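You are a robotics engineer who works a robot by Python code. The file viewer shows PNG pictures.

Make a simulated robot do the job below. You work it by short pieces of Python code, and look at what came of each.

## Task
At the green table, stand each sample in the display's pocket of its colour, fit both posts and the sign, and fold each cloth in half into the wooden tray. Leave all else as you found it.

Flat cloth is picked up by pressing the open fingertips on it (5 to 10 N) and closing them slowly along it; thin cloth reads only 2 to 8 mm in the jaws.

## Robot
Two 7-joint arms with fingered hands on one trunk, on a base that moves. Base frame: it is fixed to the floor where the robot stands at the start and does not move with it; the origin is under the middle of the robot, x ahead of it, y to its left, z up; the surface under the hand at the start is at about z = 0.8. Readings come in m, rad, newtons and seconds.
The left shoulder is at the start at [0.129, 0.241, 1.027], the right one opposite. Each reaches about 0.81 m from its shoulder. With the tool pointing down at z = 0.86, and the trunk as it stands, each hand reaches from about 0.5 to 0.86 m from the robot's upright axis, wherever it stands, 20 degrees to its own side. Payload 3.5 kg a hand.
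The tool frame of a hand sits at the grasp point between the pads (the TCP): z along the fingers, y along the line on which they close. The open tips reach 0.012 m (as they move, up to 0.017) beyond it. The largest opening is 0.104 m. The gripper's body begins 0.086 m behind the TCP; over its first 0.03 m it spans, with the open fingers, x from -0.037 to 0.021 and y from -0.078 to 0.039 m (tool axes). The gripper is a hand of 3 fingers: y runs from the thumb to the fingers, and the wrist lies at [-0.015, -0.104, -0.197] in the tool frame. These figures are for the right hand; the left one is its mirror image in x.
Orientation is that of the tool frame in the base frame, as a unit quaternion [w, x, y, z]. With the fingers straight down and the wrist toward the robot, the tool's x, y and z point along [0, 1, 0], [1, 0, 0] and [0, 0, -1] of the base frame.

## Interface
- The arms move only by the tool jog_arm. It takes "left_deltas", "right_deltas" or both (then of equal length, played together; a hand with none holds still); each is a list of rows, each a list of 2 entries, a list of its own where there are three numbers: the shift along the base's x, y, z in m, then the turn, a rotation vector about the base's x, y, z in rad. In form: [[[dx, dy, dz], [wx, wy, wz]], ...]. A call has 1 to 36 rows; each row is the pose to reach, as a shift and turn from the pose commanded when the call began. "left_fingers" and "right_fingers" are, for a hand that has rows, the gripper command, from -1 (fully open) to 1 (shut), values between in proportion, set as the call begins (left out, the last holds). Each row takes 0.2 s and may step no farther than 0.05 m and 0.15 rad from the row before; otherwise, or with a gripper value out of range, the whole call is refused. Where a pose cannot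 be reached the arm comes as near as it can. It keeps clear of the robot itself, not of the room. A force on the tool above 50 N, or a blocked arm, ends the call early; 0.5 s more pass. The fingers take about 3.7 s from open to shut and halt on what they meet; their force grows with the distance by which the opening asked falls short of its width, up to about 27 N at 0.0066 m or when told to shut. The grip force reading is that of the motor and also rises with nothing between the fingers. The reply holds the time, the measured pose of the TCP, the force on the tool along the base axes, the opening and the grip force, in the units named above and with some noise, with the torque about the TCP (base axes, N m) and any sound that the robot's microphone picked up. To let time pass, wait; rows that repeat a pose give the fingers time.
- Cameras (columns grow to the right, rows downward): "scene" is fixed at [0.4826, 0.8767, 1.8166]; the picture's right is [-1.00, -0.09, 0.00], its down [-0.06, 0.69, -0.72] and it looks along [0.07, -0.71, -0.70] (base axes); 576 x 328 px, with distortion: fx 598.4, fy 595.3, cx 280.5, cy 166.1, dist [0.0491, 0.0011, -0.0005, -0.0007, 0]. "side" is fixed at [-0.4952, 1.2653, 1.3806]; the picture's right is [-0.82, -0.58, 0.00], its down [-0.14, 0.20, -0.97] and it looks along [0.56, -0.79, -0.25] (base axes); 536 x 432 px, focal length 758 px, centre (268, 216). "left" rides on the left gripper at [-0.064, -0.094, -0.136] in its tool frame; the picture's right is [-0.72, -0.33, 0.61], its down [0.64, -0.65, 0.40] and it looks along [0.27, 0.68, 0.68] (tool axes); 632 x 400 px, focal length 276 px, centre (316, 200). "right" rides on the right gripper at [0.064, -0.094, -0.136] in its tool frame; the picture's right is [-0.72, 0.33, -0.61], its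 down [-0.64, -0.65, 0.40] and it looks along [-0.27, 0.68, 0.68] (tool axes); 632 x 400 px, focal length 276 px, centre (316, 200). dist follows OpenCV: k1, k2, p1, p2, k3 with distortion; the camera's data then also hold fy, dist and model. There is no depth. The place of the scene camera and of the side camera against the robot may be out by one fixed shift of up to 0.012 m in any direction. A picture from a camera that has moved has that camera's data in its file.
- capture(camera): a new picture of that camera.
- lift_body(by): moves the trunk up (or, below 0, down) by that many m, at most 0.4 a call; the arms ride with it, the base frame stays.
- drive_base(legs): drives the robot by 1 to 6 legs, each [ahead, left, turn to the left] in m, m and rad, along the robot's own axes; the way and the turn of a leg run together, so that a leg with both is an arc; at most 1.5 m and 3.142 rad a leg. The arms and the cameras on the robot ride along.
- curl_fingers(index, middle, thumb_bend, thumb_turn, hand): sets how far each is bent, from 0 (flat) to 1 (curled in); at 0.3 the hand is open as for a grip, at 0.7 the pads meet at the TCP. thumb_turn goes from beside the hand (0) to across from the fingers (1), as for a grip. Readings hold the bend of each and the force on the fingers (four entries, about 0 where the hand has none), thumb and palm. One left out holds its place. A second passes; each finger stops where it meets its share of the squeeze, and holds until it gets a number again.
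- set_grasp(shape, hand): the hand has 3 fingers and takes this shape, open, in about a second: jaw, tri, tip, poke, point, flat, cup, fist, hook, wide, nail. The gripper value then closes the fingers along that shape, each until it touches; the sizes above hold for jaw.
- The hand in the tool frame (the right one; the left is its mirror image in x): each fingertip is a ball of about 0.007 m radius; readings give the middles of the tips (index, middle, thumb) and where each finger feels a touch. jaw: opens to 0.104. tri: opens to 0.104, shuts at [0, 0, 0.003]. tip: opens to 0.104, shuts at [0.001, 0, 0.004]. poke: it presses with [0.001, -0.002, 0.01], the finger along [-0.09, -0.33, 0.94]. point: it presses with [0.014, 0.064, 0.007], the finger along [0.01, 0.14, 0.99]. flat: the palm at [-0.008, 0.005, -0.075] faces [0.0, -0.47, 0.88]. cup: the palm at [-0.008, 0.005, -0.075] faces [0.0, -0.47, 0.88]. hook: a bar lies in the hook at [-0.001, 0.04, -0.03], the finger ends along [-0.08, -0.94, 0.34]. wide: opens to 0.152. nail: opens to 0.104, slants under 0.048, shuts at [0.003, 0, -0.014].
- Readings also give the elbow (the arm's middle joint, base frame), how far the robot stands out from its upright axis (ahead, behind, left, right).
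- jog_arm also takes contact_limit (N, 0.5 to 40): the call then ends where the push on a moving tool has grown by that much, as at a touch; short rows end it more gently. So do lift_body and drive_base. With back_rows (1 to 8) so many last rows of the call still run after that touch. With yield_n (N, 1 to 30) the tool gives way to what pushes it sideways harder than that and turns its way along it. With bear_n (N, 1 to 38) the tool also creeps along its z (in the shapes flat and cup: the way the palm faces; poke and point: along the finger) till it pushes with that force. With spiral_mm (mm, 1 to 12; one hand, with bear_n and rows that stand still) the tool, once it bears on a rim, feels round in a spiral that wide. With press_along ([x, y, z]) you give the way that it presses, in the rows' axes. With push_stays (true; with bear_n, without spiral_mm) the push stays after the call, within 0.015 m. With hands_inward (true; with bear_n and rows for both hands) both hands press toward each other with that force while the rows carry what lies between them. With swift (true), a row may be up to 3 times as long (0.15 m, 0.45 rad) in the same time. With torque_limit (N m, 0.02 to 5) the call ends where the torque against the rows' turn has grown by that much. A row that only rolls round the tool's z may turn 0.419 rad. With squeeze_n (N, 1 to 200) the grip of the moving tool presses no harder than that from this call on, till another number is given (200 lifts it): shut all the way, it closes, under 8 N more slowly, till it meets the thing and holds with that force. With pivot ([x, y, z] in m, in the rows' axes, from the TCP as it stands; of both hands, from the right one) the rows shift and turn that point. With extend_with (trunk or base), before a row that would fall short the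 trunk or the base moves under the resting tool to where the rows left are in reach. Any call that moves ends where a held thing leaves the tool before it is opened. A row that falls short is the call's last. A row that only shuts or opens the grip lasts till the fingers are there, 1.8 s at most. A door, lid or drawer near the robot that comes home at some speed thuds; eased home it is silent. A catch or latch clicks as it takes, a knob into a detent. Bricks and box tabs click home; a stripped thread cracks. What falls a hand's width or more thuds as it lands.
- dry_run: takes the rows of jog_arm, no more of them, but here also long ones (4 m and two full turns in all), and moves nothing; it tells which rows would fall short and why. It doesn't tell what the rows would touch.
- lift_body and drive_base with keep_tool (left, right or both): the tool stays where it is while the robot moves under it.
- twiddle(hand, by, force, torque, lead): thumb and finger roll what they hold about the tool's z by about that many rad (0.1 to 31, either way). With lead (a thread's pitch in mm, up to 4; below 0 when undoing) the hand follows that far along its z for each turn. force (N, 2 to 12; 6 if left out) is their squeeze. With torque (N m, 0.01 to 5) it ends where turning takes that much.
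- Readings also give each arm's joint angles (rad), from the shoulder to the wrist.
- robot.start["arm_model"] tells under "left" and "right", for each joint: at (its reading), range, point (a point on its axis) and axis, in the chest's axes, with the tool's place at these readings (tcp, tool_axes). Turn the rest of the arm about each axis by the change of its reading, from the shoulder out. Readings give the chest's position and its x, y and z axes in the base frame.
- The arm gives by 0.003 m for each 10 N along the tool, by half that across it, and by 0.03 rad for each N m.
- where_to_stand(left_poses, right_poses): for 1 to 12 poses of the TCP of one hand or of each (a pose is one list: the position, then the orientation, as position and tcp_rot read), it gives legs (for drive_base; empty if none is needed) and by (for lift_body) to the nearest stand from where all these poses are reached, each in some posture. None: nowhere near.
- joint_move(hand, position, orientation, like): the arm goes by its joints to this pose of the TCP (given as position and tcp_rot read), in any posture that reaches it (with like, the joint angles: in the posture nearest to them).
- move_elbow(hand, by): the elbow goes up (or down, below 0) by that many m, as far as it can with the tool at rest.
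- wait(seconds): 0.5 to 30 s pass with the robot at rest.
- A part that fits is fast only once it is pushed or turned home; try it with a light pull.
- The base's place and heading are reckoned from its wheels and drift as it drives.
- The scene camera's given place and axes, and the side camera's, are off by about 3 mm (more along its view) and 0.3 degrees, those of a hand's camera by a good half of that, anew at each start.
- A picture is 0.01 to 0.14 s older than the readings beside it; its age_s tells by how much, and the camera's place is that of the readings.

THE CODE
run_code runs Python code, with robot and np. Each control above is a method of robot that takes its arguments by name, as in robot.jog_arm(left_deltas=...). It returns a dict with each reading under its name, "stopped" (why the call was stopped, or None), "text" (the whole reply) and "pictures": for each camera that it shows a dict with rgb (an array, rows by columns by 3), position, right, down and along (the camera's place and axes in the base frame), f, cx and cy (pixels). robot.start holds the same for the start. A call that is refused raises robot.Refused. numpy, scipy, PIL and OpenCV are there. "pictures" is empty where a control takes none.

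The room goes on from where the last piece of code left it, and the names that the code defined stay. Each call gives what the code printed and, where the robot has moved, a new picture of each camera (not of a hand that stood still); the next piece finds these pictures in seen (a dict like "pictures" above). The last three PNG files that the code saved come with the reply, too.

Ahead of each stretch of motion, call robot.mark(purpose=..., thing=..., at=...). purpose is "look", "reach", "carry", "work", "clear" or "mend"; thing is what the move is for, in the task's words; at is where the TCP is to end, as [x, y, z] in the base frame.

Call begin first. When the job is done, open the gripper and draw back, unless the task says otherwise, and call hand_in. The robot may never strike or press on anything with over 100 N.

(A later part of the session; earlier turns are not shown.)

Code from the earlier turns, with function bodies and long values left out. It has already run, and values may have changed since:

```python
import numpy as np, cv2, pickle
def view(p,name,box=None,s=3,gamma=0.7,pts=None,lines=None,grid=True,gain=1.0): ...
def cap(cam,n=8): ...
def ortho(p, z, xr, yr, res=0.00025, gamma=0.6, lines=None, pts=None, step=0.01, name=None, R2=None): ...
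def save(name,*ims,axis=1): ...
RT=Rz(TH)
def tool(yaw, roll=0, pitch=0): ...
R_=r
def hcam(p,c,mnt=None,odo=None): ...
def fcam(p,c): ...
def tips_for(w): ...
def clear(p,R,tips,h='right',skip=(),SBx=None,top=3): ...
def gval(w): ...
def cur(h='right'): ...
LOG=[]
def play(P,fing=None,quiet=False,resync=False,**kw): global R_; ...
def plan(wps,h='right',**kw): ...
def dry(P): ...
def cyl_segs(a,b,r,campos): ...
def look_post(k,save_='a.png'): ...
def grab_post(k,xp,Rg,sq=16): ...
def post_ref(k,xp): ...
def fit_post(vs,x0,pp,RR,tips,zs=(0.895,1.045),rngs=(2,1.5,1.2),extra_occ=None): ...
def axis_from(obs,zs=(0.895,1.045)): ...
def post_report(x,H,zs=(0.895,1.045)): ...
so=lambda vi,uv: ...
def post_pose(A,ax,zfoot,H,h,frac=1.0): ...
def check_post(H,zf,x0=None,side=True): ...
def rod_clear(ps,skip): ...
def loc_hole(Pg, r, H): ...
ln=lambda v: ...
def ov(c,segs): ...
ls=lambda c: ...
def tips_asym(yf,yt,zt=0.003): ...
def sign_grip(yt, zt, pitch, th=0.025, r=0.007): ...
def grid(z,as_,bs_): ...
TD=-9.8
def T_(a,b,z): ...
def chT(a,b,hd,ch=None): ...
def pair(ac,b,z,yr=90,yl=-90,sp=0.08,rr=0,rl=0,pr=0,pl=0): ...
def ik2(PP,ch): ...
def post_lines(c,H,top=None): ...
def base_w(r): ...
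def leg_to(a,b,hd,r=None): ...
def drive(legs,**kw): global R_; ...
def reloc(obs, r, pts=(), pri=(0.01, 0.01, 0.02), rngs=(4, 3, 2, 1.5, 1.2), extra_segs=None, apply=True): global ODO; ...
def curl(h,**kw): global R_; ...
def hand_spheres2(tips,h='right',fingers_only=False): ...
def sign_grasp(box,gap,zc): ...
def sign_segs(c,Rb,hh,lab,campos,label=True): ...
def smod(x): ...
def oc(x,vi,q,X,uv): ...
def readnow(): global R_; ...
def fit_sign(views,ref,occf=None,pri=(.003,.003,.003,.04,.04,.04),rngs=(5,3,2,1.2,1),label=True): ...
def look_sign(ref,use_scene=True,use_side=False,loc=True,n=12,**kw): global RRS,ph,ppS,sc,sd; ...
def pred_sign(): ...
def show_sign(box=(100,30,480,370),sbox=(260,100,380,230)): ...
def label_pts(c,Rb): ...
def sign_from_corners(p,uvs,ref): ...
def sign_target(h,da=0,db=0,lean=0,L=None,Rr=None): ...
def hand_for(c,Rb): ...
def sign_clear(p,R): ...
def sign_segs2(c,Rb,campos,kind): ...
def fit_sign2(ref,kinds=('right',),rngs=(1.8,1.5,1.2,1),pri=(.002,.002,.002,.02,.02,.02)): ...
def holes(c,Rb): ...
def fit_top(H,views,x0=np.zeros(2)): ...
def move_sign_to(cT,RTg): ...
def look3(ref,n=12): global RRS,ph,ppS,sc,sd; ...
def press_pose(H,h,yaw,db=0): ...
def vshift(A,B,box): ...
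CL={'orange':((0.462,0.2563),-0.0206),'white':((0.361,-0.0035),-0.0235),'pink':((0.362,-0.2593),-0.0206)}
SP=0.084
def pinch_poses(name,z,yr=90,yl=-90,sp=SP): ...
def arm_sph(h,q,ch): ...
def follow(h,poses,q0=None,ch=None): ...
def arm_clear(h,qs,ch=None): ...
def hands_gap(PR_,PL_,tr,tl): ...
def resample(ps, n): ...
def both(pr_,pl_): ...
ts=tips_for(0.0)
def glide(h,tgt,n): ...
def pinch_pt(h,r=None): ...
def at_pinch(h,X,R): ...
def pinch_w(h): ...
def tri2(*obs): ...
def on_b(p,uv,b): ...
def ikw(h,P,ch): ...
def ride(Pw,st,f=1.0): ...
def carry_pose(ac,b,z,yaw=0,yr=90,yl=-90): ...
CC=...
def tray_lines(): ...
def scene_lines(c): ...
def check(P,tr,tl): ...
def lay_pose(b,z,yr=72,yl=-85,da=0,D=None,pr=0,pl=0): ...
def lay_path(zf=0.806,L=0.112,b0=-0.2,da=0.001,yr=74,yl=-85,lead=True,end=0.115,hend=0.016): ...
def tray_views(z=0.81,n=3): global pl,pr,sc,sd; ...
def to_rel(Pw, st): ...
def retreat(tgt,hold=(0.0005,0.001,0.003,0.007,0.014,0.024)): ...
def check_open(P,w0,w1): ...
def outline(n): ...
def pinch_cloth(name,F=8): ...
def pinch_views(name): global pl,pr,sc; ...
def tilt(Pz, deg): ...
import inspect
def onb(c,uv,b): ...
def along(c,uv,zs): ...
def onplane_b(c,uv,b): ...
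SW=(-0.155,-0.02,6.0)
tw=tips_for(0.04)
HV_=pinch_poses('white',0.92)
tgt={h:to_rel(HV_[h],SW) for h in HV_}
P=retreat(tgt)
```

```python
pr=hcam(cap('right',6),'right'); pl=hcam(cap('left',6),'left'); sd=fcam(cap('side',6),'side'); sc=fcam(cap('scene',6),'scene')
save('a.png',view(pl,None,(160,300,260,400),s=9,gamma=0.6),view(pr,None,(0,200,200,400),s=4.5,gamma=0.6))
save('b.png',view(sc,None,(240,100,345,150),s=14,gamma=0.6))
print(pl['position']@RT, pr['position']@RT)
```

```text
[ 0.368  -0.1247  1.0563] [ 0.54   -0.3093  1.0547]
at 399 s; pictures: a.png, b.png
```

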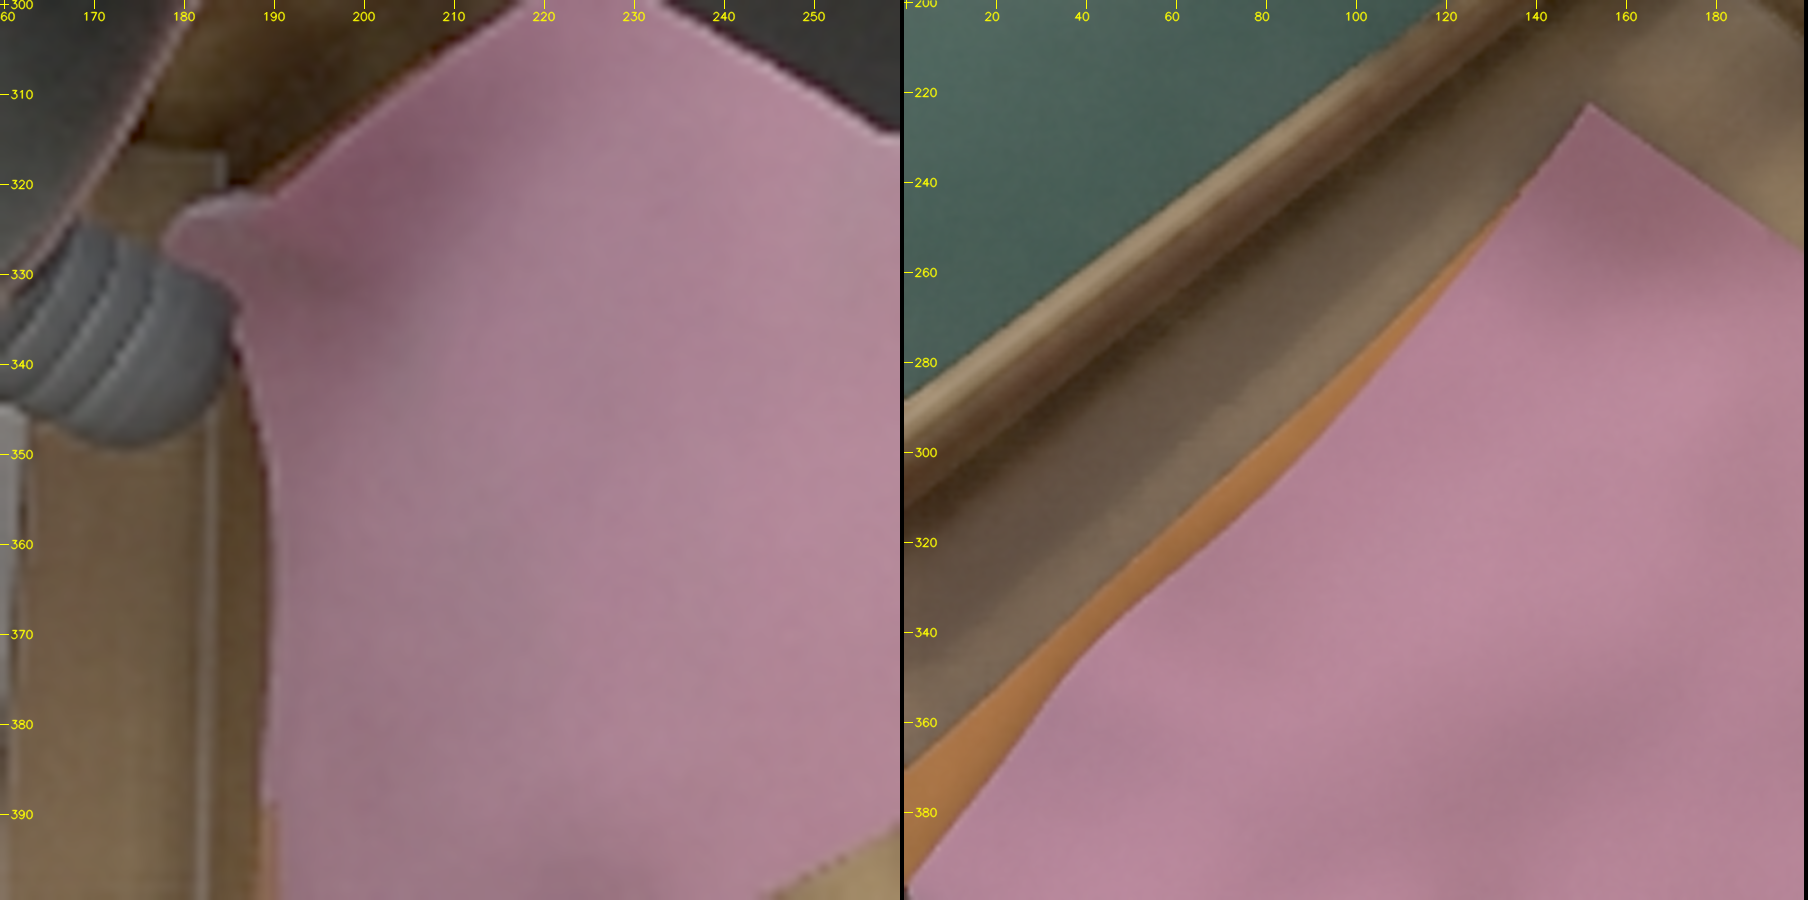

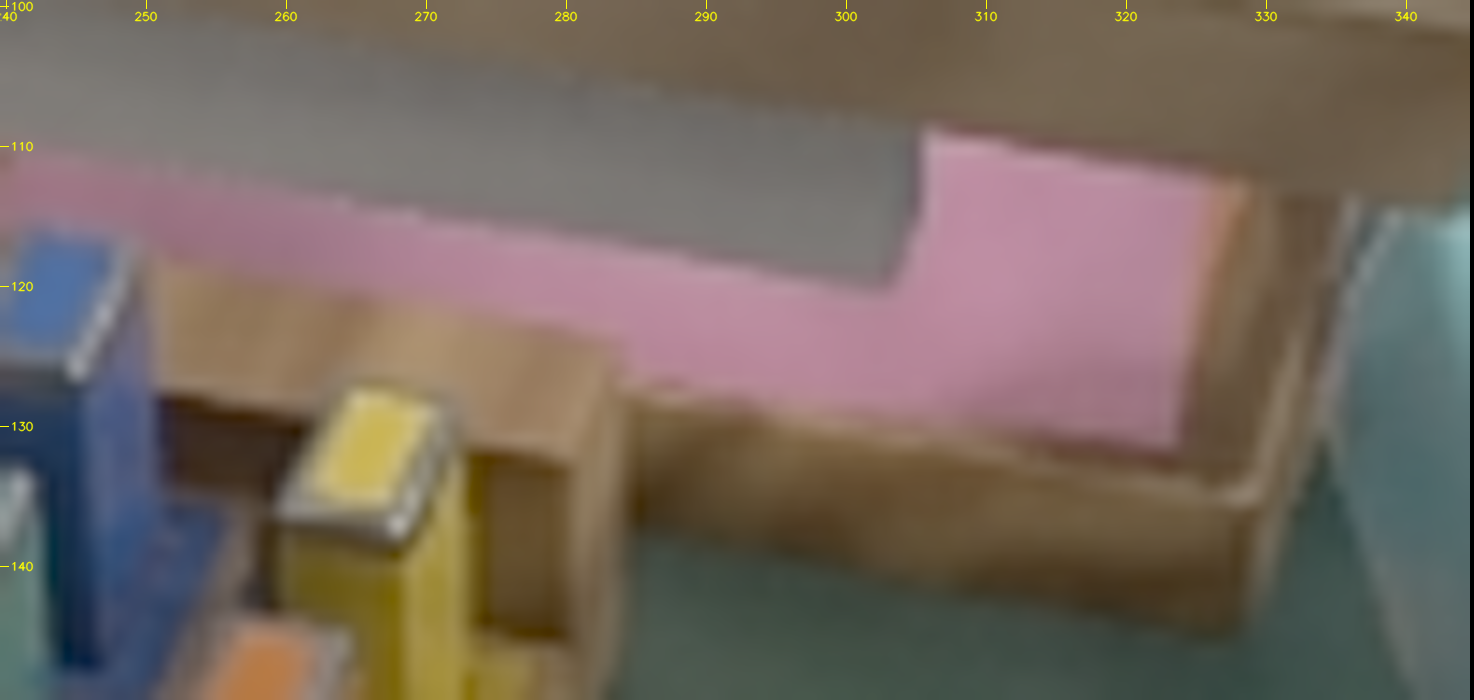

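```python
X,e=tri2((pl,(179,325)),(sd,(280.5,222.5))); print('far apex',(X@RT).round(4),e)
print('bottom far corner'); along(pl,(188.5,388.8),(0.808,0.812,0.816))
X,e=tri2((pr,(152,222.5)),(sc,(324,131.5))); print('top near corner',(X@RT).round(4),e)
print('top far corner'); along(pr,(342,366),(0.806,0.81,0.815))
print('near apex'); along(pr,(0,397),(0.81,0.82,0.83))
for uv in[(280.5,222.5),(290,227),(300,233),(310,236),(318,237),(323,236),(330,238),(335,242)]: print(uv,onplane_b(sd,uv,-0.325).round(4),onplane_b(sd,uv,-0.335).round(4))
save('a.png',view(pr,None,(130,200,400,400),s=5,gamma=0.6))
im=pr['rgb'].astype(float); 
o=ortho(pr,0.81,(0.50,0.78),(-0.36,-0.19),res=0.0003,R2=RT,step=0.02); print(type(o))
o=np.array(o).astype(float); g=o[...,0]; lo,hi=np.percentile(g[(o[...,0]>o[...,1]*1.2)&(o[...,2]>o[...,1])],[1,99]); s=np.clip((g-lo)/(hi-lo),0,1)*255
o2=np.array(ortho(pl,0.81,(0.50,0.78),(-0.36,-0.19),res=0.0003,R2=RT,step=0.02)).astype(float); g2=o2[...,0]; lo,hi=np.percentile(g2[(o2[...,0]>o2[...,1]*1.15)&(o2[...,2]>o2[...,1])],[1,99]); s2=np.clip((g2-lo)/(hi-lo),0,1)*255
from PIL import Image
Image.fromarray(np.hstack([s,s2]).astype(np.uint8)).save('b.png')
for i,l in enumerate(LOG):
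    if l['t']>200 and 'left_grip_width' in l: print(i,round(l['t'],1),l['left_grip_width'],l['right_grip_width'],(np.array(l['left_position'])@RT).round(3),(np.array(l['right_position'])@RT).round(3))
```

```text
far apex [ 0.7373 -0.3325  0.8333] [array([-0.6,  0.3]), array([0.2, 0.3])]
bottom far corner
   [ 0.7514 -0.2558  0.808 ]
   [ 0.7452 -0.2537  0.812 ]
   [ 0.739  -0.2516  0.816 ]
top near corner [ 0.5155 -0.2097  0.8121] [array([0.2, 0.1]), array([0.1, 0. ])]
top far corner
   [ 0.749  -0.2107  0.806 ]
   [ 0.7456 -0.2123  0.81  ]
   [ 0.7414 -0.2142  0.815 ]
near apex
   [ 0.5275 -0.331   0.81  ]
   [ 0.528  -0.3301  0.82  ]
   [ 0.5285 -0.3292  0.83  ]
(280.5, 222.5) [ 0.7309 -0.325   0.8366] [ 0.7406 -0.335   0.8329]
(290, 227) [ 0.694  -0.325   0.8305] [ 0.7034 -0.335   0.8268]
(300, 233) [ 0.656  -0.325   0.8206] [ 0.6651 -0.335   0.8168]
(310, 236) [ 0.6189 -0.325   0.8194] [ 0.6278 -0.335   0.8156]
(318, 237) [ 0.59   -0.325   0.8224] [ 0.5987 -0.335   0.8186]
(323, 236) [ 0.5723 -0.325   0.8287] [ 0.5809 -0.335   0.825 ]
(330, 238) [ 0.5477 -0.325   0.8281] [ 0.5561 -0.335   0.8244]
(335, 242) [ 0.5302 -0.325   0.8207] [ 0.5385 -0.335   0.8169]
<class 'numpy.ndarray'>
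81 201.5 0.1038 0.0219 [0.322 0.478 1.041] [ 0.71  -0.023  1.06 ]
82 204.6 0.1038 0.0222 [0.322 0.478 1.041] [ 0.713 -0.022  1.022]
83 205.9 0.1038 0.0441 [0.322 0.478 1.041] [ 0.714 -0.022  1.022]
84 208.3 0.1038 0.0429 [0.322 0.478 1.041] [ 0.716 -0.133  1.074]
85 211.3 0.1038 0.0 [0.322 0.478 1.041] [ 0.733 -0.131  1.051]
86 213.2 0.1038 0.0 [0.32  0.479 1.041] [ 0.731 -0.128  1.047]
87 216.3 0.1038 0.0 [0.321 0.478 1.041] [0.732 0.09  1.049]
88 218.0 0.1038 0.0 [0.32  0.478 1.042] [0.731 0.091 1.048]
89 222.6 0.0513 0.0 [0.378 0.252 0.9  ] [0.546 0.248 0.896]
90 240.2 0.0513 0.0522 [0.378 0.252 0.817] [0.546 0.248 0.817]
91 241.5 0.0516 0.0522 [0.378 0.251 0.812] [0.546 0.248 0.812]
92 248.9 0.0096 0.0045 [0.378 0.251 0.812] [0.545 0.249 0.811]
93 250.0 0.0093 0.0 [0.377 0.251 0.83 ] [0.546 0.248 0.827]
94 252.4 0.0093 0.0489 [0.377 0.251 0.83 ] [0.543 0.252 0.816]
95 253.7 0.0093 0.0519 [0.377 0.251 0.83 ] [0.544 0.252 0.812]
96 258.6 0.0093 0.0036 [0.377 0.251 0.83 ] [0.544 0.251 0.811]
97 261.2 0.0093 0.0033 [0.377 0.257 0.967] [0.542 0.246 0.967]
98 263.7 0.0093 0.0033 [0.373 0.201 1.032] [0.539 0.172 1.034]
99 267.2 0.0093 0.0033 [ 0.469 -0.234  1.032] [ 0.637 -0.246  1.034]
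100 272.5 0.0093 0.0033 [ 0.551 -0.307  0.824] [ 0.72  -0.319  0.824]
101 276.6 0.0606 0.0609 [ 0.44  -0.24   0.905] [ 0.608 -0.243  0.905]
102 278.3 0.0606 0.0609 [ 0.277 -0.265  0.905] [ 0.445 -0.268  0.906]
103 279.8 0.0606 0.0609 [ 0.279 -0.264  0.816] [ 0.447 -0.266  0.816]
104 281.3 0.0603 0.0609 [ 0.279 -0.264  0.812] [ 0.447 -0.266  0.812]
105 286.9 0.0114 0.0078 [ 0.279 -0.265  0.812] [ 0.446 -0.264  0.811]
106 288.1 0.0084 0.0006 [ 0.278 -0.263  0.833] [ 0.446 -0.266  0.831]
107 290.7 0.0462 0.0456 [ 0.279 -0.27   0.816] [ 0.447 -0.27   0.816]
108 291.8 0.0462 0.0459 [ 0.279 -0.271  0.812] [ 0.447 -0.27   0.812]
109 299.5 0.0942 0.0948 [ 0.279 -0.271  0.812] [ 0.447 -0.27   0.812]
110 308.1 0.0912 0.0942 [ 0.279 -0.245  0.812] [ 0.447 -0.296  0.811]
111 316.6 0.0336 0.0429 [ 0.277 -0.269  0.814] [ 0.445 -0.259  0.848]
112 317.8 0.0339 0.0429 [ 0.278 -0.272  0.813] [ 0.445 -0.259  0.848]
113 321.6 0.0027 0.0429 [ 0.279 -0.273  0.814] [ 0.445 -0.259  0.848]
114 324.8 0.0519 0.0429 [ 0.277 -0.274  0.812] [ 0.445 -0.259  0.848]
115 325.7 0.0333 0.0429 [ 0.278 -0.274  0.827] [ 0.445 -0.259  0.848]
116 327.3 0.0279 0.0429 [ 0.286 -0.29   0.816] [ 0.445 -0.259  0.848]
117 328.3 0.0285 0.0429 [ 0.287 -0.291  0.812] [ 0.445 -0.259  0.848]
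118 332.0 0.0 0.0429 [ 0.286 -0.29   0.813] [ 0.445 -0.259  0.848]
119 333.9 0.0474 0.0474 [ 0.286 -0.298  0.864] [ 0.445 -0.27   0.817]
120 335.0 0.0474 0.048 [ 0.286 -0.298  0.864] [ 0.445 -0.27   0.812]
121 339.7 0.0474 0.0039 [ 0.286 -0.298  0.864] [ 0.445 -0.27   0.811]
122 341.5 0.0474 0.0036 [ 0.286 -0.298  0.864] [ 0.448 -0.27   0.855]
123 343.6 0.075 0.0036 [ 0.288 -0.302  0.817] [ 0.449 -0.27   0.855]
124 345.3 0.0747 0.0036 [ 0.288 -0.302  0.813] [ 0.449 -0.27   0.855]
125 347.4 0.1005 0.0036 [ 0.291 -0.319  0.812] [ 0.448 -0.27   0.855]
126 349.1 0.1014 0.0036 [ 0.29  -0.317  0.833] [ 0.449 -0.27   0.855]
127 352.0 0.0381 0.0036 [ 0.303 -0.298  0.818] [ 0.449 -0.27   0.855]
128 365.1 0.0384 0.0036 [ 0.303 -0.298  0.813] [ 0.448 -0.27   0.855]
129 370.6 0.0018 0.0036 [ 0.303 -0.298  0.813] [ 0.448 -0.27   0.855]
130 372.3 0.0006 0.0036 [ 0.303 -0.298  0.852] [ 0.449 -0.27   0.855]
131 375.5 0.0006 0.0036 [ 0.311 -0.274  0.987] [ 0.464 -0.268  0.986]
132 387.0 0.0006 0.0036 [ 0.473 -0.254  0.987] [ 0.626 -0.249  0.986]
133 393.8 0.0006 0.0036 [ 0.569 -0.322  0.83 ] [ 0.723 -0.324  0.83 ]
134 398.6 0.042 0.0414 [ 0.437 -0.227  0.92 ] [ 0.605 -0.223  0.919]
at 399 s; pictures: a.png, b.png
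```

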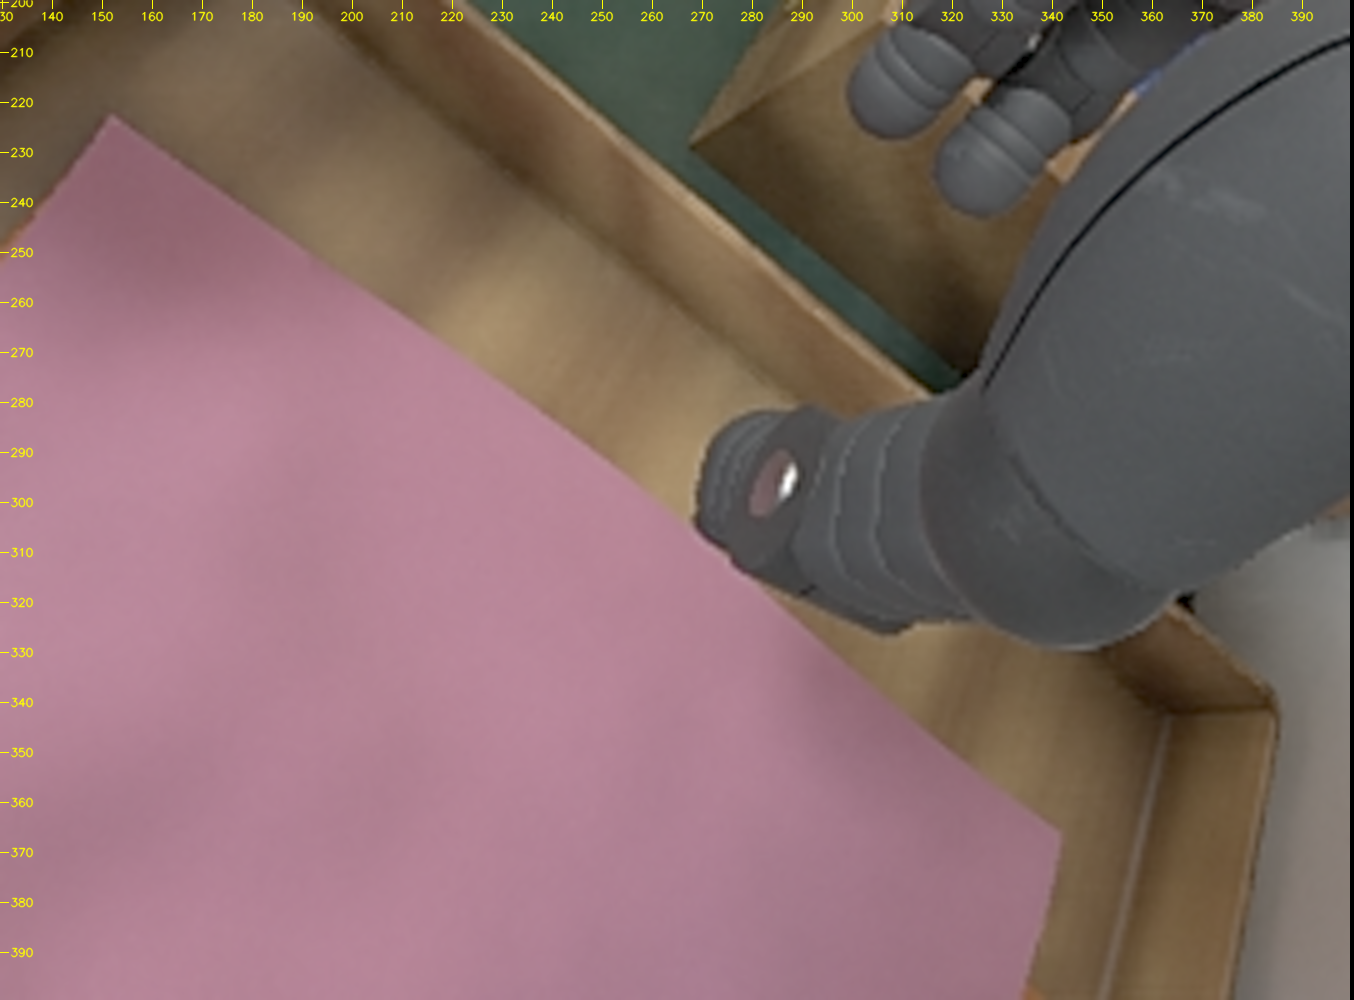

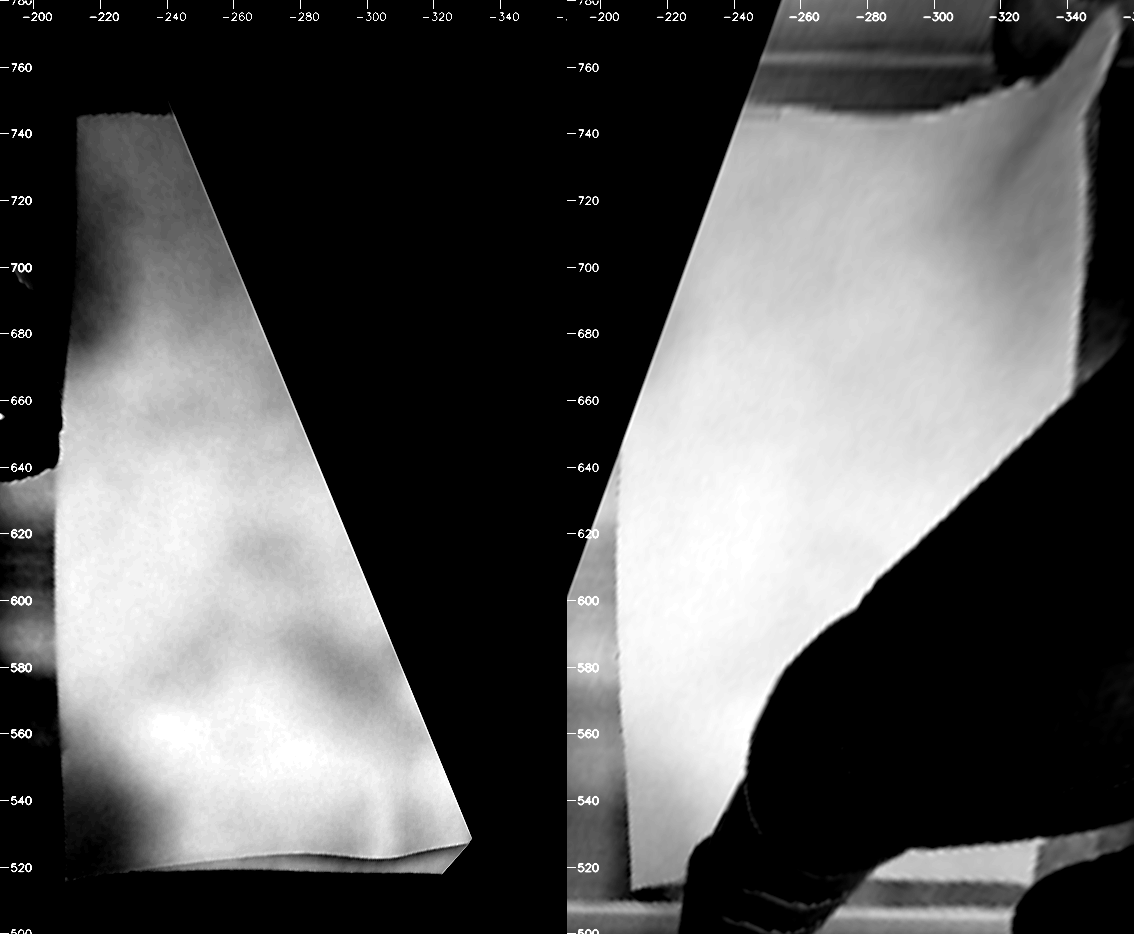

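```python
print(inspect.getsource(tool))
ts=tips_for(0.0); print(ts)
gp=(ts[0]+ts[1])/2
def pat(a,b,z,y,r,p):
    R=tool(TD+y,r,p); return (T_(a,b,z)-R@gp,R)
for y in(60,70,80):
  for r in(-10,0,10):
    for p in(15,25):
        E=pat(0.727,-0.336,0.8215,y,r,p)
        ps=plan([(pat(0.72,-0.31,0.87,y,r,p)[0],E[1],0.03),E],step=0.03)
        qs=follow('right',ps)
        tp=(E[0]+ts@E[1].T)@RT
        print(y,r,p,clear(*E,ts,'right',skip=('table',),top=2),round(max(e for q,e in qs),4),arm_clear('right',qs),tp.round(3).tolist())
```

```text
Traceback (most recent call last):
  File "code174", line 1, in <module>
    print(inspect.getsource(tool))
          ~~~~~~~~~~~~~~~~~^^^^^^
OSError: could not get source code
at 399 s; pictures: none, as the robot has not moved
```

```python
ts=tips_for(0.0); print(ts)
gp=(ts[0]+ts[1])/2
def pat(a,b,z,y,r,p):
    R=tool(TD+y,r,p); return (T_(a,b,z)-R@gp,R)
for y in(60,70,80):
  for r in(-10,0,10):
    for p in(15,25):
        E=pat(0.727,-0.336,0.8215,y,r,p)
        ps=plan([(pat(0.72,-0.31,0.87,y,r,p)[0],E[1],0.03),E],step=0.03)
        qs=follow('right',ps)
        tp=(E[0]+ts@E[1].T)@RT
        print(y,r,p,clear(*E,ts,'right',skip=('table',),top=2),round(max(e for q,e in qs),4),arm_clear('right',qs),tp.round(3).tolist())
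```

```text
[[ 0.006   0.007   0.004 ]
 [-0.011   0.007   0.005 ]
 [ 0.     -0.0075  0.004 ]]
60 -10 15 [(-10.8, 'trayR', 'thumb1'), (16.1, 'wall', 'middle0')] 0.0 (30, 'wall', 10) [[0.72, -0.332, 0.823], [0.734, -0.34, 0.82], [0.717, -0.347, 0.819]]
60 -10 25 [(-10.8, 'trayR', 'thumb1'), (21.2, 'wall', 'middle0')] 0.0 (44, 'wall', 10) [[0.72, -0.332, 0.823], [0.734, -0.34, 0.82], [0.717, -0.346, 0.816]]
60 0 15 [(-10.1, 'trayR', 'thumb1'), (22.7, 'trayB', 'middle1')] 0.0 (49, 'wall', 9) [[0.72, -0.332, 0.822], [0.734, -0.34, 0.821], [0.718, -0.347, 0.818]]
60 0 25 [(-10.9, 'trayR', 'thumb1'), (24.5, 'trayB', 'middle1')] 0.0 (60, 'wall', 10) [[0.72, -0.332, 0.822], [0.734, -0.34, 0.821], [0.718, -0.346, 0.816]]
60 10 15 [(-10.8, 'trayR', 'thumb1'), (25.4, 'trayB', 'middle1')] 0.0 (69, 'wall', 9) [[0.72, -0.332, 0.82], [0.734, -0.34, 0.823], [0.718, -0.347, 0.818]]
60 10 25 [(-10.7, 'trayR', 'thumb1'), (26.9, 'trayB', 'middle1')] 0.0 (77, 'wall', 10) [[0.72, -0.332, 0.82], [0.734, -0.34, 0.823], [0.719, -0.347, 0.815]]
70 -10 15 [(-9.1, 'trayR', 'thumb2'), (14.6, 'wall', 'palm')] 0.0 (9, 'wall', 9) [[0.719, -0.333, 0.823], [0.735, -0.339, 0.82], [0.719, -0.348, 0.819]]
70 -10 25 [(-9.3, 'trayR', 'thumb2'), (20.0, 'wall', 'palm')] 0.0 (19, 'wall', 9) [[0.719, -0.333, 0.823], [0.735, -0.339, 0.82], [0.719, -0.347, 0.816]]
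70 0 15 [(-9.1, 'trayR', 'thumb1'), (24.0, 'trayB', 'middle1')] 0.0001 (30, 'wall', 9) [[0.719, -0.333, 0.822], [0.735, -0.339, 0.821], [0.72, -0.348, 0.818]]
70 0 25 [(-9.3, 'trayR', 'thumb2'), (25.3, 'trayB', 'middle1')] 0.0 (37, 'wall', 9) [[0.719, -0.333, 0.822], [0.735, -0.339, 0.821], [0.72, -0.348, 0.816]]
70 10 15 [(-9.6, 'trayR', 'thumb1'), (26.6, 'trayB', 'middle1')] 0.0001 (52, 'wall', 9) [[0.719, -0.333, 0.82], [0.735, -0.339, 0.823], [0.72, -0.349, 0.818]]
70 10 25 [(-9.2, 'trayR', 'thumb2'), (27.8, 'trayB', 'middle1')] 0.0 (55, 'wall', 9) [[0.719, -0.333, 0.82], [0.735, -0.339, 0.823], [0.721, -0.348, 0.815]]
80 -10 15 [(-10.3, 'trayR', 'thumb2'), (-7.8, 'wall', 'flange')] 0.0001 (-13, 'wall', 9) [[0.719, -0.335, 0.823], [0.735, -0.337, 0.82], [0.722, -0.349, 0.819]]
80 -10 25 [(-9.9, 'trayR', 'thumb2'), (1.9, 'wall', 'flange')] 0.0001 (-5, 'wall', 9) [[0.719, -0.335, 0.823], [0.735, -0.337, 0.82], [0.721, -0.349, 0.816]]
80 0 15 [(-10.5, 'trayR', 'thumb2'), (20.3, 'wall', 'flange')] 0.0 (10, 'wall', 9) [[0.719, -0.335, 0.822], [0.735, -0.337, 0.821], [0.722, -0.349, 0.818]]
80 0 25 [(-9.9, 'trayR', 'thumb2'), (24.9, 'wall', 'flange')] 0.0001 (14, 'wall', 9) [[0.719, -0.335, 0.822], [0.735, -0.337, 0.821], [0.722, -0.349, 0.816]]
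80 10 15 [(-10.4, 'trayR', 'thumb2'), (28.2, 'trayB', 'middle1')] 0.0001 (33, 'wall', 9) [[0.719, -0.335, 0.82], [0.735, -0.337, 0.823], [0.723, -0.35, 0.818]]
80 10 25 [(-10.0, 'trayR', 'thumb2'), (29.0, 'trayB', 'middle1')] 0.0 (33, 'wall', 9) [[0.719, -0.335, 0.82], [0.735, -0.337, 0.823], [0.723, -0.349, 0.815]]
at 399 s; pictures: none, as the robot has not moved
```

```python
for y in(45,55,65):
  for r in(0,6):
    for p in(-15,-25,-35):
        E=pat(0.727,-0.335,0.8215,y,r,p)
        ps=plan([(pat(0.72,-0.31,0.87,y,r,p)[0],E[1],0.03),E],step=0.03)
        qs=follow('right',ps)
        tp=(E[0]+ts@E[1].T)@RT
        print(y,r,p,clear(*E,ts,'right',skip=('table',),top=2),round(max(e for q,e in qs),4),arm_clear('right',qs),qs[-1][0].round(2),tp.round(3).tolist())
```

```text
45 0 -15 [(0.1, 'wall', 'middle0'), (4.6, 'trayR', 'thumb2')] 0.0001 (18, 'wall', 11) [ 1.61  0.41 -0.89  1.04  1.11 -1.52 -0.17] [[0.721, -0.329, 0.822], [0.733, -0.341, 0.821], [0.715, -0.343, 0.826]]
45 0 -25 [(-8.1, 'wall', 'middle0'), (1.9, 'trayB', 'middle0')] 0.0001 (-4, 'wall', 12) [ 1.74  0.25 -0.99  0.69  1.11 -1.6  -0.28] [[0.721, -0.329, 0.822], [0.733, -0.341, 0.821], [0.716, -0.342, 0.828]]
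45 0 -35 [(-21.3, 'wall', 'flange'), (-3.3, 'trayB', 'middle0')] 0.0213 (-9, 'wall', 13) [ 1.84  0.09 -1.1   0.39  1.12 -1.65 -0.38] [[0.721, -0.329, 0.822], [0.733, -0.341, 0.821], [0.717, -0.341, 0.83]]
45 6 -15 [(5.4, 'wall', 'middle0'), (5.7, 'trayR', 'thumb2')] 0.0001 (31, 'wall', 12) [ 1.6   0.42 -0.93  1.15  1.03 -1.52 -0.11] [[0.721, -0.329, 0.821], [0.733, -0.341, 0.822], [0.715, -0.343, 0.825]]
45 6 -25 [(-3.5, 'wall', 'middle0'), (3.7, 'trayB', 'middle0')] 0.0001 (9, 'wall', 12) [ 1.71  0.28 -1.02  0.86  1.04 -1.6  -0.19] [[0.721, -0.329, 0.821], [0.733, -0.341, 0.822], [0.716, -0.342, 0.828]]
45 6 -35 [(-11.3, 'wall', 'middle0'), (-1.7, 'trayB', 'middle0')] 0.0037 (-10, 'wall', 13) [ 1.88 -0.02 -1.11  0.2   1.04 -1.57 -0.44] [[0.721, -0.329, 0.821], [0.733, -0.341, 0.822], [0.716, -0.341, 0.83]]
55 0 -15 [(2.1, 'trayR', 'thumb2'), (5.0, 'wall', 'middle0')] 0.0001 (12, 'wall', 10) [ 1.63  0.39 -0.89  0.96  1.17 -1.53 -0.38] [[0.72, -0.33, 0.822], [0.734, -0.34, 0.821], [0.717, -0.345, 0.826]]
55 0 -25 [(-1.7, 'wall', 'middle0'), (5.5, 'trayR', 'thumb2')] 0.0001 (-6, 'wall', 11) [ 1.75  0.23 -0.99  0.64  1.15 -1.6  -0.48] [[0.72, -0.33, 0.822], [0.734, -0.34, 0.821], [0.718, -0.344, 0.828]]
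55 0 -35 [(-19.4, 'wall', 'flange'), (1.4, 'trayB', 'middle0')] 0.0275 (-8, 'wall', 12) [ 1.84  0.08 -1.11  0.37  1.13 -1.64 -0.56] [[0.72, -0.33, 0.822], [0.734, -0.34, 0.821], [0.718, -0.343, 0.83]]
55 6 -15 [(2.9, 'trayR', 'thumb2'), (11.1, 'wall', 'middle0')] 0.0001 (27, 'wall', 10) [ 1.6   0.42 -0.92  1.11  1.1  -1.51 -0.31] [[0.72, -0.33, 0.821], [0.734, -0.34, 0.822], [0.717, -0.345, 0.825]]
55 6 -25 [(3.7, 'wall', 'middle0'), (6.4, 'trayR', 'thumb2')] 0.0001 (9, 'wall', 11) [ 1.71  0.29 -1.02  0.85  1.08 -1.6  -0.37] [[0.72, -0.33, 0.821], [0.734, -0.34, 0.822], [0.717, -0.344, 0.828]]
55 6 -35 [(-2.9, 'wall', 'middle0'), (3.1, 'trayB', 'middle0')] 0.0005 (-9, 'wall', 12) [ 1.86  0.02 -1.12  0.3   1.06 -1.59 -0.57] [[0.72, -0.33, 0.821], [0.734, -0.34, 0.822], [0.718, -0.343, 0.83]]
65 0 -15 [(0.0, 'trayR', 'thumb2'), (10.7, 'wall', 'palm')] 0.0001 (5, 'wall', 8) [ 1.65  0.36 -0.89  0.88  1.22 -1.55 -0.6 ] [[0.719, -0.331, 0.822], [0.735, -0.339, 0.821], [0.719, -0.347, 0.826]]
65 0 -25 [(0.2, 'wall', 'flange'), (3.7, 'trayR', 'thumb2')] 0.0001 (-8, 'wall', 9) [ 1.77  0.2  -1.    0.59  1.18 -1.61 -0.67] [[0.719, -0.331, 0.822], [0.735, -0.339, 0.821], [0.719, -0.346, 0.828]]
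65 0 -35 [(-16.8, 'wall', 'flange'), (6.9, 'trayR', 'thumb2')] 0.046 (-8, 'wall', 11) [ 1.85  0.05 -1.11  0.32  1.14 -1.64 -0.75] [[0.719, -0.331, 0.822], [0.735, -0.339, 0.821], [0.72, -0.344, 0.83]]
65 6 -15 [(0.5, 'trayR', 'thumb2'), (17.4, 'trayB', 'middle1')] 0.0001 (22, 'wall', 9) [ 1.61  0.41 -0.91  1.06  1.16 -1.52 -0.52] [[0.719, -0.331, 0.821], [0.735, -0.339, 0.822], [0.718, -0.346, 0.825]]
65 6 -25 [(4.3, 'trayR', 'thumb2'), (11.9, 'wall', 'palm')] 0.0001 (9, 'wall', 10) [ 1.71  0.29 -1.01  0.85  1.12 -1.6  -0.54] [[0.719, -0.331, 0.821], [0.735, -0.339, 0.822], [0.719, -0.345, 0.828]]
65 6 -35 [(5.0, 'wall', 'flange'), (7.5, 'trayR', 'thumb2')] 0.0001 (-4, 'wall', 11) [ 1.82  0.09 -1.12  0.47  1.08 -1.62 -0.66] [[0.719, -0.331, 0.821], [0.735, -0.339, 0.822], [0.719, -0.344, 0.83]]
at 399 s; pictures: none, as the robot has not moved
```

```python
res=[]
for y in(35,45,55,65):
  for r in(6,12,18):
    for p in(-8,-14,-20):
        E=pat(0.725,-0.333,0.8215,y,r,p)
        c=clear(*E,ts,'right',skip=('table',),top=2)
        res.append((c[0][0],y,r,p,c))
res.sort(key=lambda x:-x[0])
for m,y,r,p,c in res[:10]:
    E=pat(0.725,-0.333,0.8215,y,r,p)
    ps=plan([(pat(0.715,-0.305,0.865,y,r,p)[0],E[1],0.03),E],step=0.03); qs=follow('right',ps)
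    print(y,r,p,c,round(max(e for q,e in qs),4),arm_clear('right',qs),((E[0]+ts@E[1].T)@RT).round(3).tolist())
```

```text
35 18 -14 [(12.2, 'trayR', 'middle2'), (12.5, 'wall', 'middle0')] 0.0001 (59, 'wall', 14) [[0.72, -0.326, 0.819], [0.73, -0.34, 0.824], [0.712, -0.338, 0.825]]
45 18 -20 [(11.5, 'trayR', 'thumb2'), (12.3, 'trayB', 'middle0')] 0.0001 (48, 'wall', 12) [[0.719, -0.327, 0.819], [0.731, -0.339, 0.824], [0.713, -0.34, 0.826]]
35 18 -8 [(11.2, 'trayR', 'thumb1'), (16.8, 'wall', 'middle0')] 0.0001 (72, 'wall', 13) [[0.72, -0.326, 0.819], [0.73, -0.34, 0.824], [0.711, -0.339, 0.823]]
35 12 -8 [(9.9, 'trayR', 'thumb1'), (14.8, 'wall', 'middle0')] 0.0001 (62, 'wall', 13) [[0.72, -0.326, 0.82], [0.73, -0.34, 0.823], [0.712, -0.339, 0.823]]
45 18 -14 [(9.4, 'trayR', 'thumb2'), (16.4, 'trayB', 'middle1')] 0.0001 (60, 'wall', 12) [[0.719, -0.327, 0.819], [0.731, -0.339, 0.824], [0.713, -0.34, 0.825]]
35 6 -8 [(8.6, 'trayR', 'thumb1'), (10.4, 'wall', 'middle0')] 0.0001 (52, 'wall', 13) [[0.72, -0.326, 0.821], [0.73, -0.34, 0.822], [0.712, -0.339, 0.824]]
45 12 -14 [(8.4, 'trayR', 'thumb2'), (13.7, 'wall', 'middle0')] 0.0001 (47, 'wall', 12) [[0.719, -0.327, 0.82], [0.731, -0.339, 0.823], [0.713, -0.341, 0.825]]
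55 18 -20 [(8.3, 'trayR', 'thumb2'), (16.6, 'trayB', 'middle0')] 0.0001 (50, 'wall', 11) [[0.718, -0.328, 0.819], [0.732, -0.338, 0.824], [0.714, -0.342, 0.826]]
35 12 -14 [(8.2, 'wall', 'middle0'), (11.9, 'trayR', 'thumb2')] 0.0001 (48, 'wall', 13) [[0.72, -0.326, 0.82], [0.73, -0.34, 0.823], [0.712, -0.338, 0.825]]
45 12 -20 [(7.8, 'wall', 'middle0'), (10.4, 'trayR', 'thumb2')] 0.0001 (35, 'wall', 12) [[0.719, -0.327, 0.82], [0.731, -0.339, 0.823], [0.713, -0.34, 0.826]]
at 399 s; pictures: none, as the robot has not moved
```

```python
o_=(45,11,-13)
V=pat(0.705,-0.295,0.872,*o_)
st=[pat(0.727,b,z,*o_) for b,z in[(-0.318,0.847),(-0.3225,0.839),(-0.327,0.832),(-0.331,0.826),(-0.3335,0.8225),(-0.3345,0.8215)]]
ps=plan([(V[0],V[1],0.03),st[0]],step=0.018,ease=False)+st[1:]
P={'right':ps}
print(len(ps),[clear(p,R,tips_for(max(0,0.042-0.0056*i)),'right',skip=('table',),top=1)[0] for i,(p,R) in enumerate(ps)])
qs=follow('right',ps); print(arm_clear('right',qs),dry(P))
assert 'every row' in dry(P)
robot.mark(purpose='work',thing='pink cloth',at=[float(x) for x in st[-1][0]])
play(P,{'right':gval(0.003)})
pr=hcam(cap('right',4),'right'); pl=hcam(cap('left',4),'left'); sd=fcam(cap('side',4),'side')
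save('a.png',view(pl,None,(160,300,260,400),s=8,gamma=0.6),view(pr,None,(150,130,420,400),s=3,gamma=0.6))
save('b.png',view(sd,None,(240,195,370,270),s=9,gamma=0.55))
```

```text
16 [(52.8, 'blockR', 'middle2'), (58.4, 'blockR', 'index1'), (64.4, 'blockR', 'index1'), (72.1, 'blockR', 'index1'), (79.3, 'blockR', 'index1'), (71.8, 'wall', 'middle0'), (59.2, 'wall', 'middle0'), (45.6, 'wall', 'middle0'), (32.2, 'wall', 'middle0'), (21.4, 'wall', 'middle0'), (11.8, 'wall', 'middle0'), (11.8, 'wall', 'middle0'), (11.8, 'wall', 'middle0'), (11.0, 'trayR', 'thumb2'), (7.6, 'trayR', 'thumb2'), (6.4, 'trayR', 'thumb2')]
(45, 'wall', 10) every row is in reach
right err mm [ 0.1 -0.6 -0.4] deg [ 0.18  0.1  -0.03]
t 402.1 stopped None
right p [0.6533, -0.4647, 0.8265] F [0.1, 0.4, -0.1] M [-0.07, 0.01, -0.01] w 0.0036 gf 0.0 bend [0.69, 0.69, 0.68, 1.0] ff [0.0, 0.1, 0.0, 0.0, 0.0, 0.0]
right joints allow a turn about the tool's z of: [1.92, -0.698]
at 402 s; pictures: scene, right, side, a.png, b.png
```

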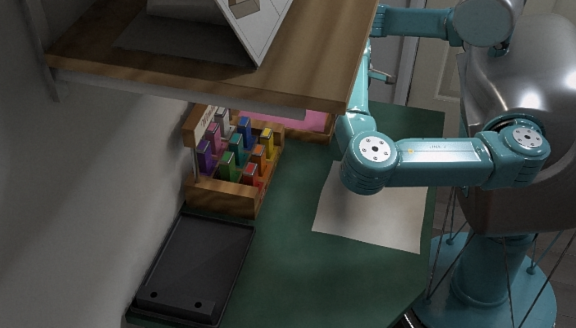

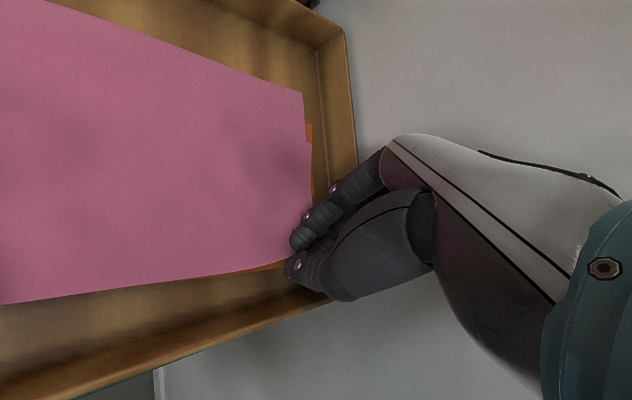

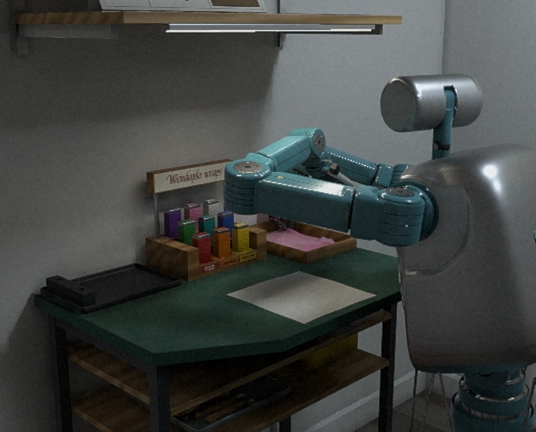

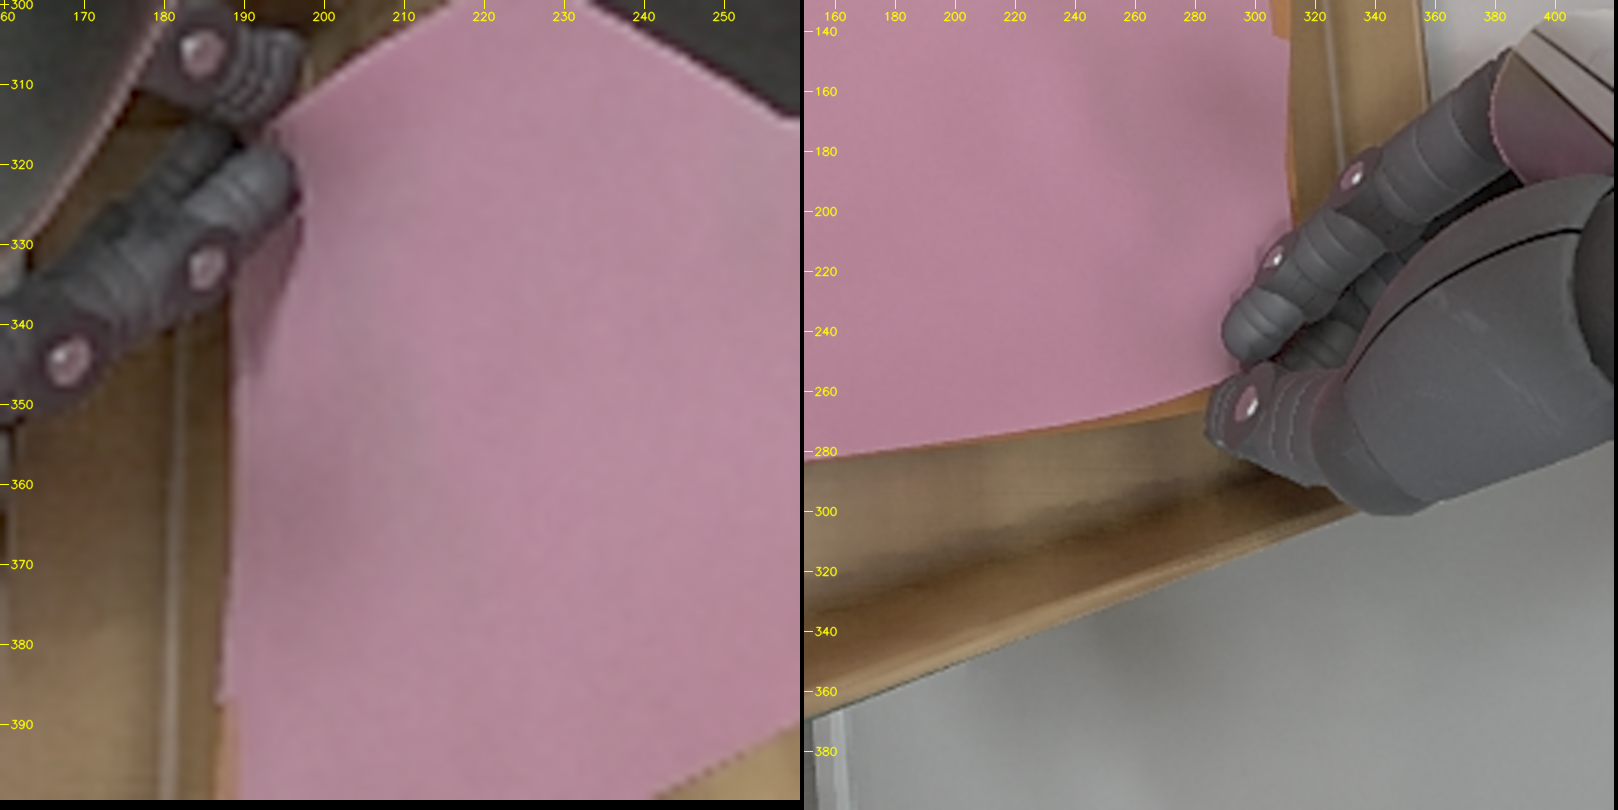

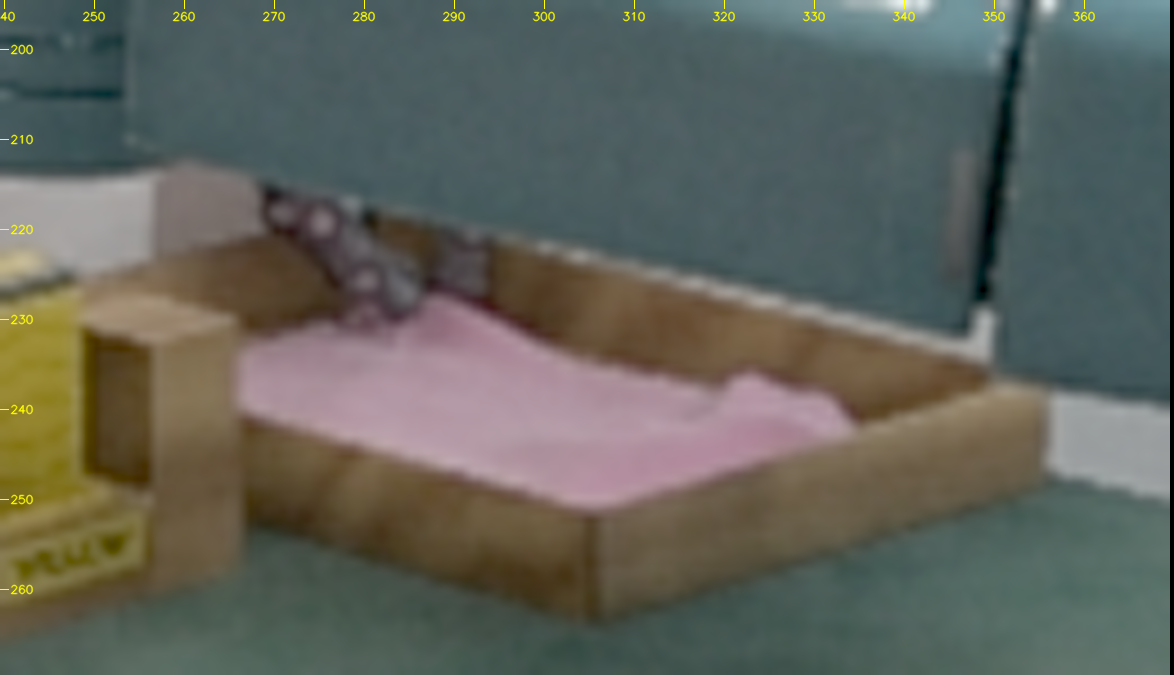

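```python
save('a.png',ortho(pr,0.812,(0.60,0.79),(-0.38,-0.18),res=0.00022,R2=RT,step=0.01),ortho(pl,0.812,(0.60,0.79),(-0.38,-0.18),res=0.00022,R2=RT,step=0.01))
save('b.png',view(pr,None,(270,80,350,220),s=7,gamma=0.6))
X,e=tri2((pr,(311.5,143)),(pl,(187,387))); print((X@RT).round(4),e)
print(R_['right_fingertips']); p,R=cur('right'); print(((p+np.array(R_['right_fingertips'])@R.T)@RT).round(4))
```

```text
[ 0.7502 -0.2572  0.8103] [array([-0.5,  0.3]), array([-0.3,  0.2])]
[[0.0056, 0.0081, 0.0039], [-0.0111, 0.009, 0.0039], [0.0001, -0.0099, 0.0037]]
[[ 0.7222 -0.328   0.8203]
 [ 0.7344 -0.339   0.8233]
 [ 0.7131 -0.3436  0.8255]]
at 402 s; pictures: a.png, b.png
```

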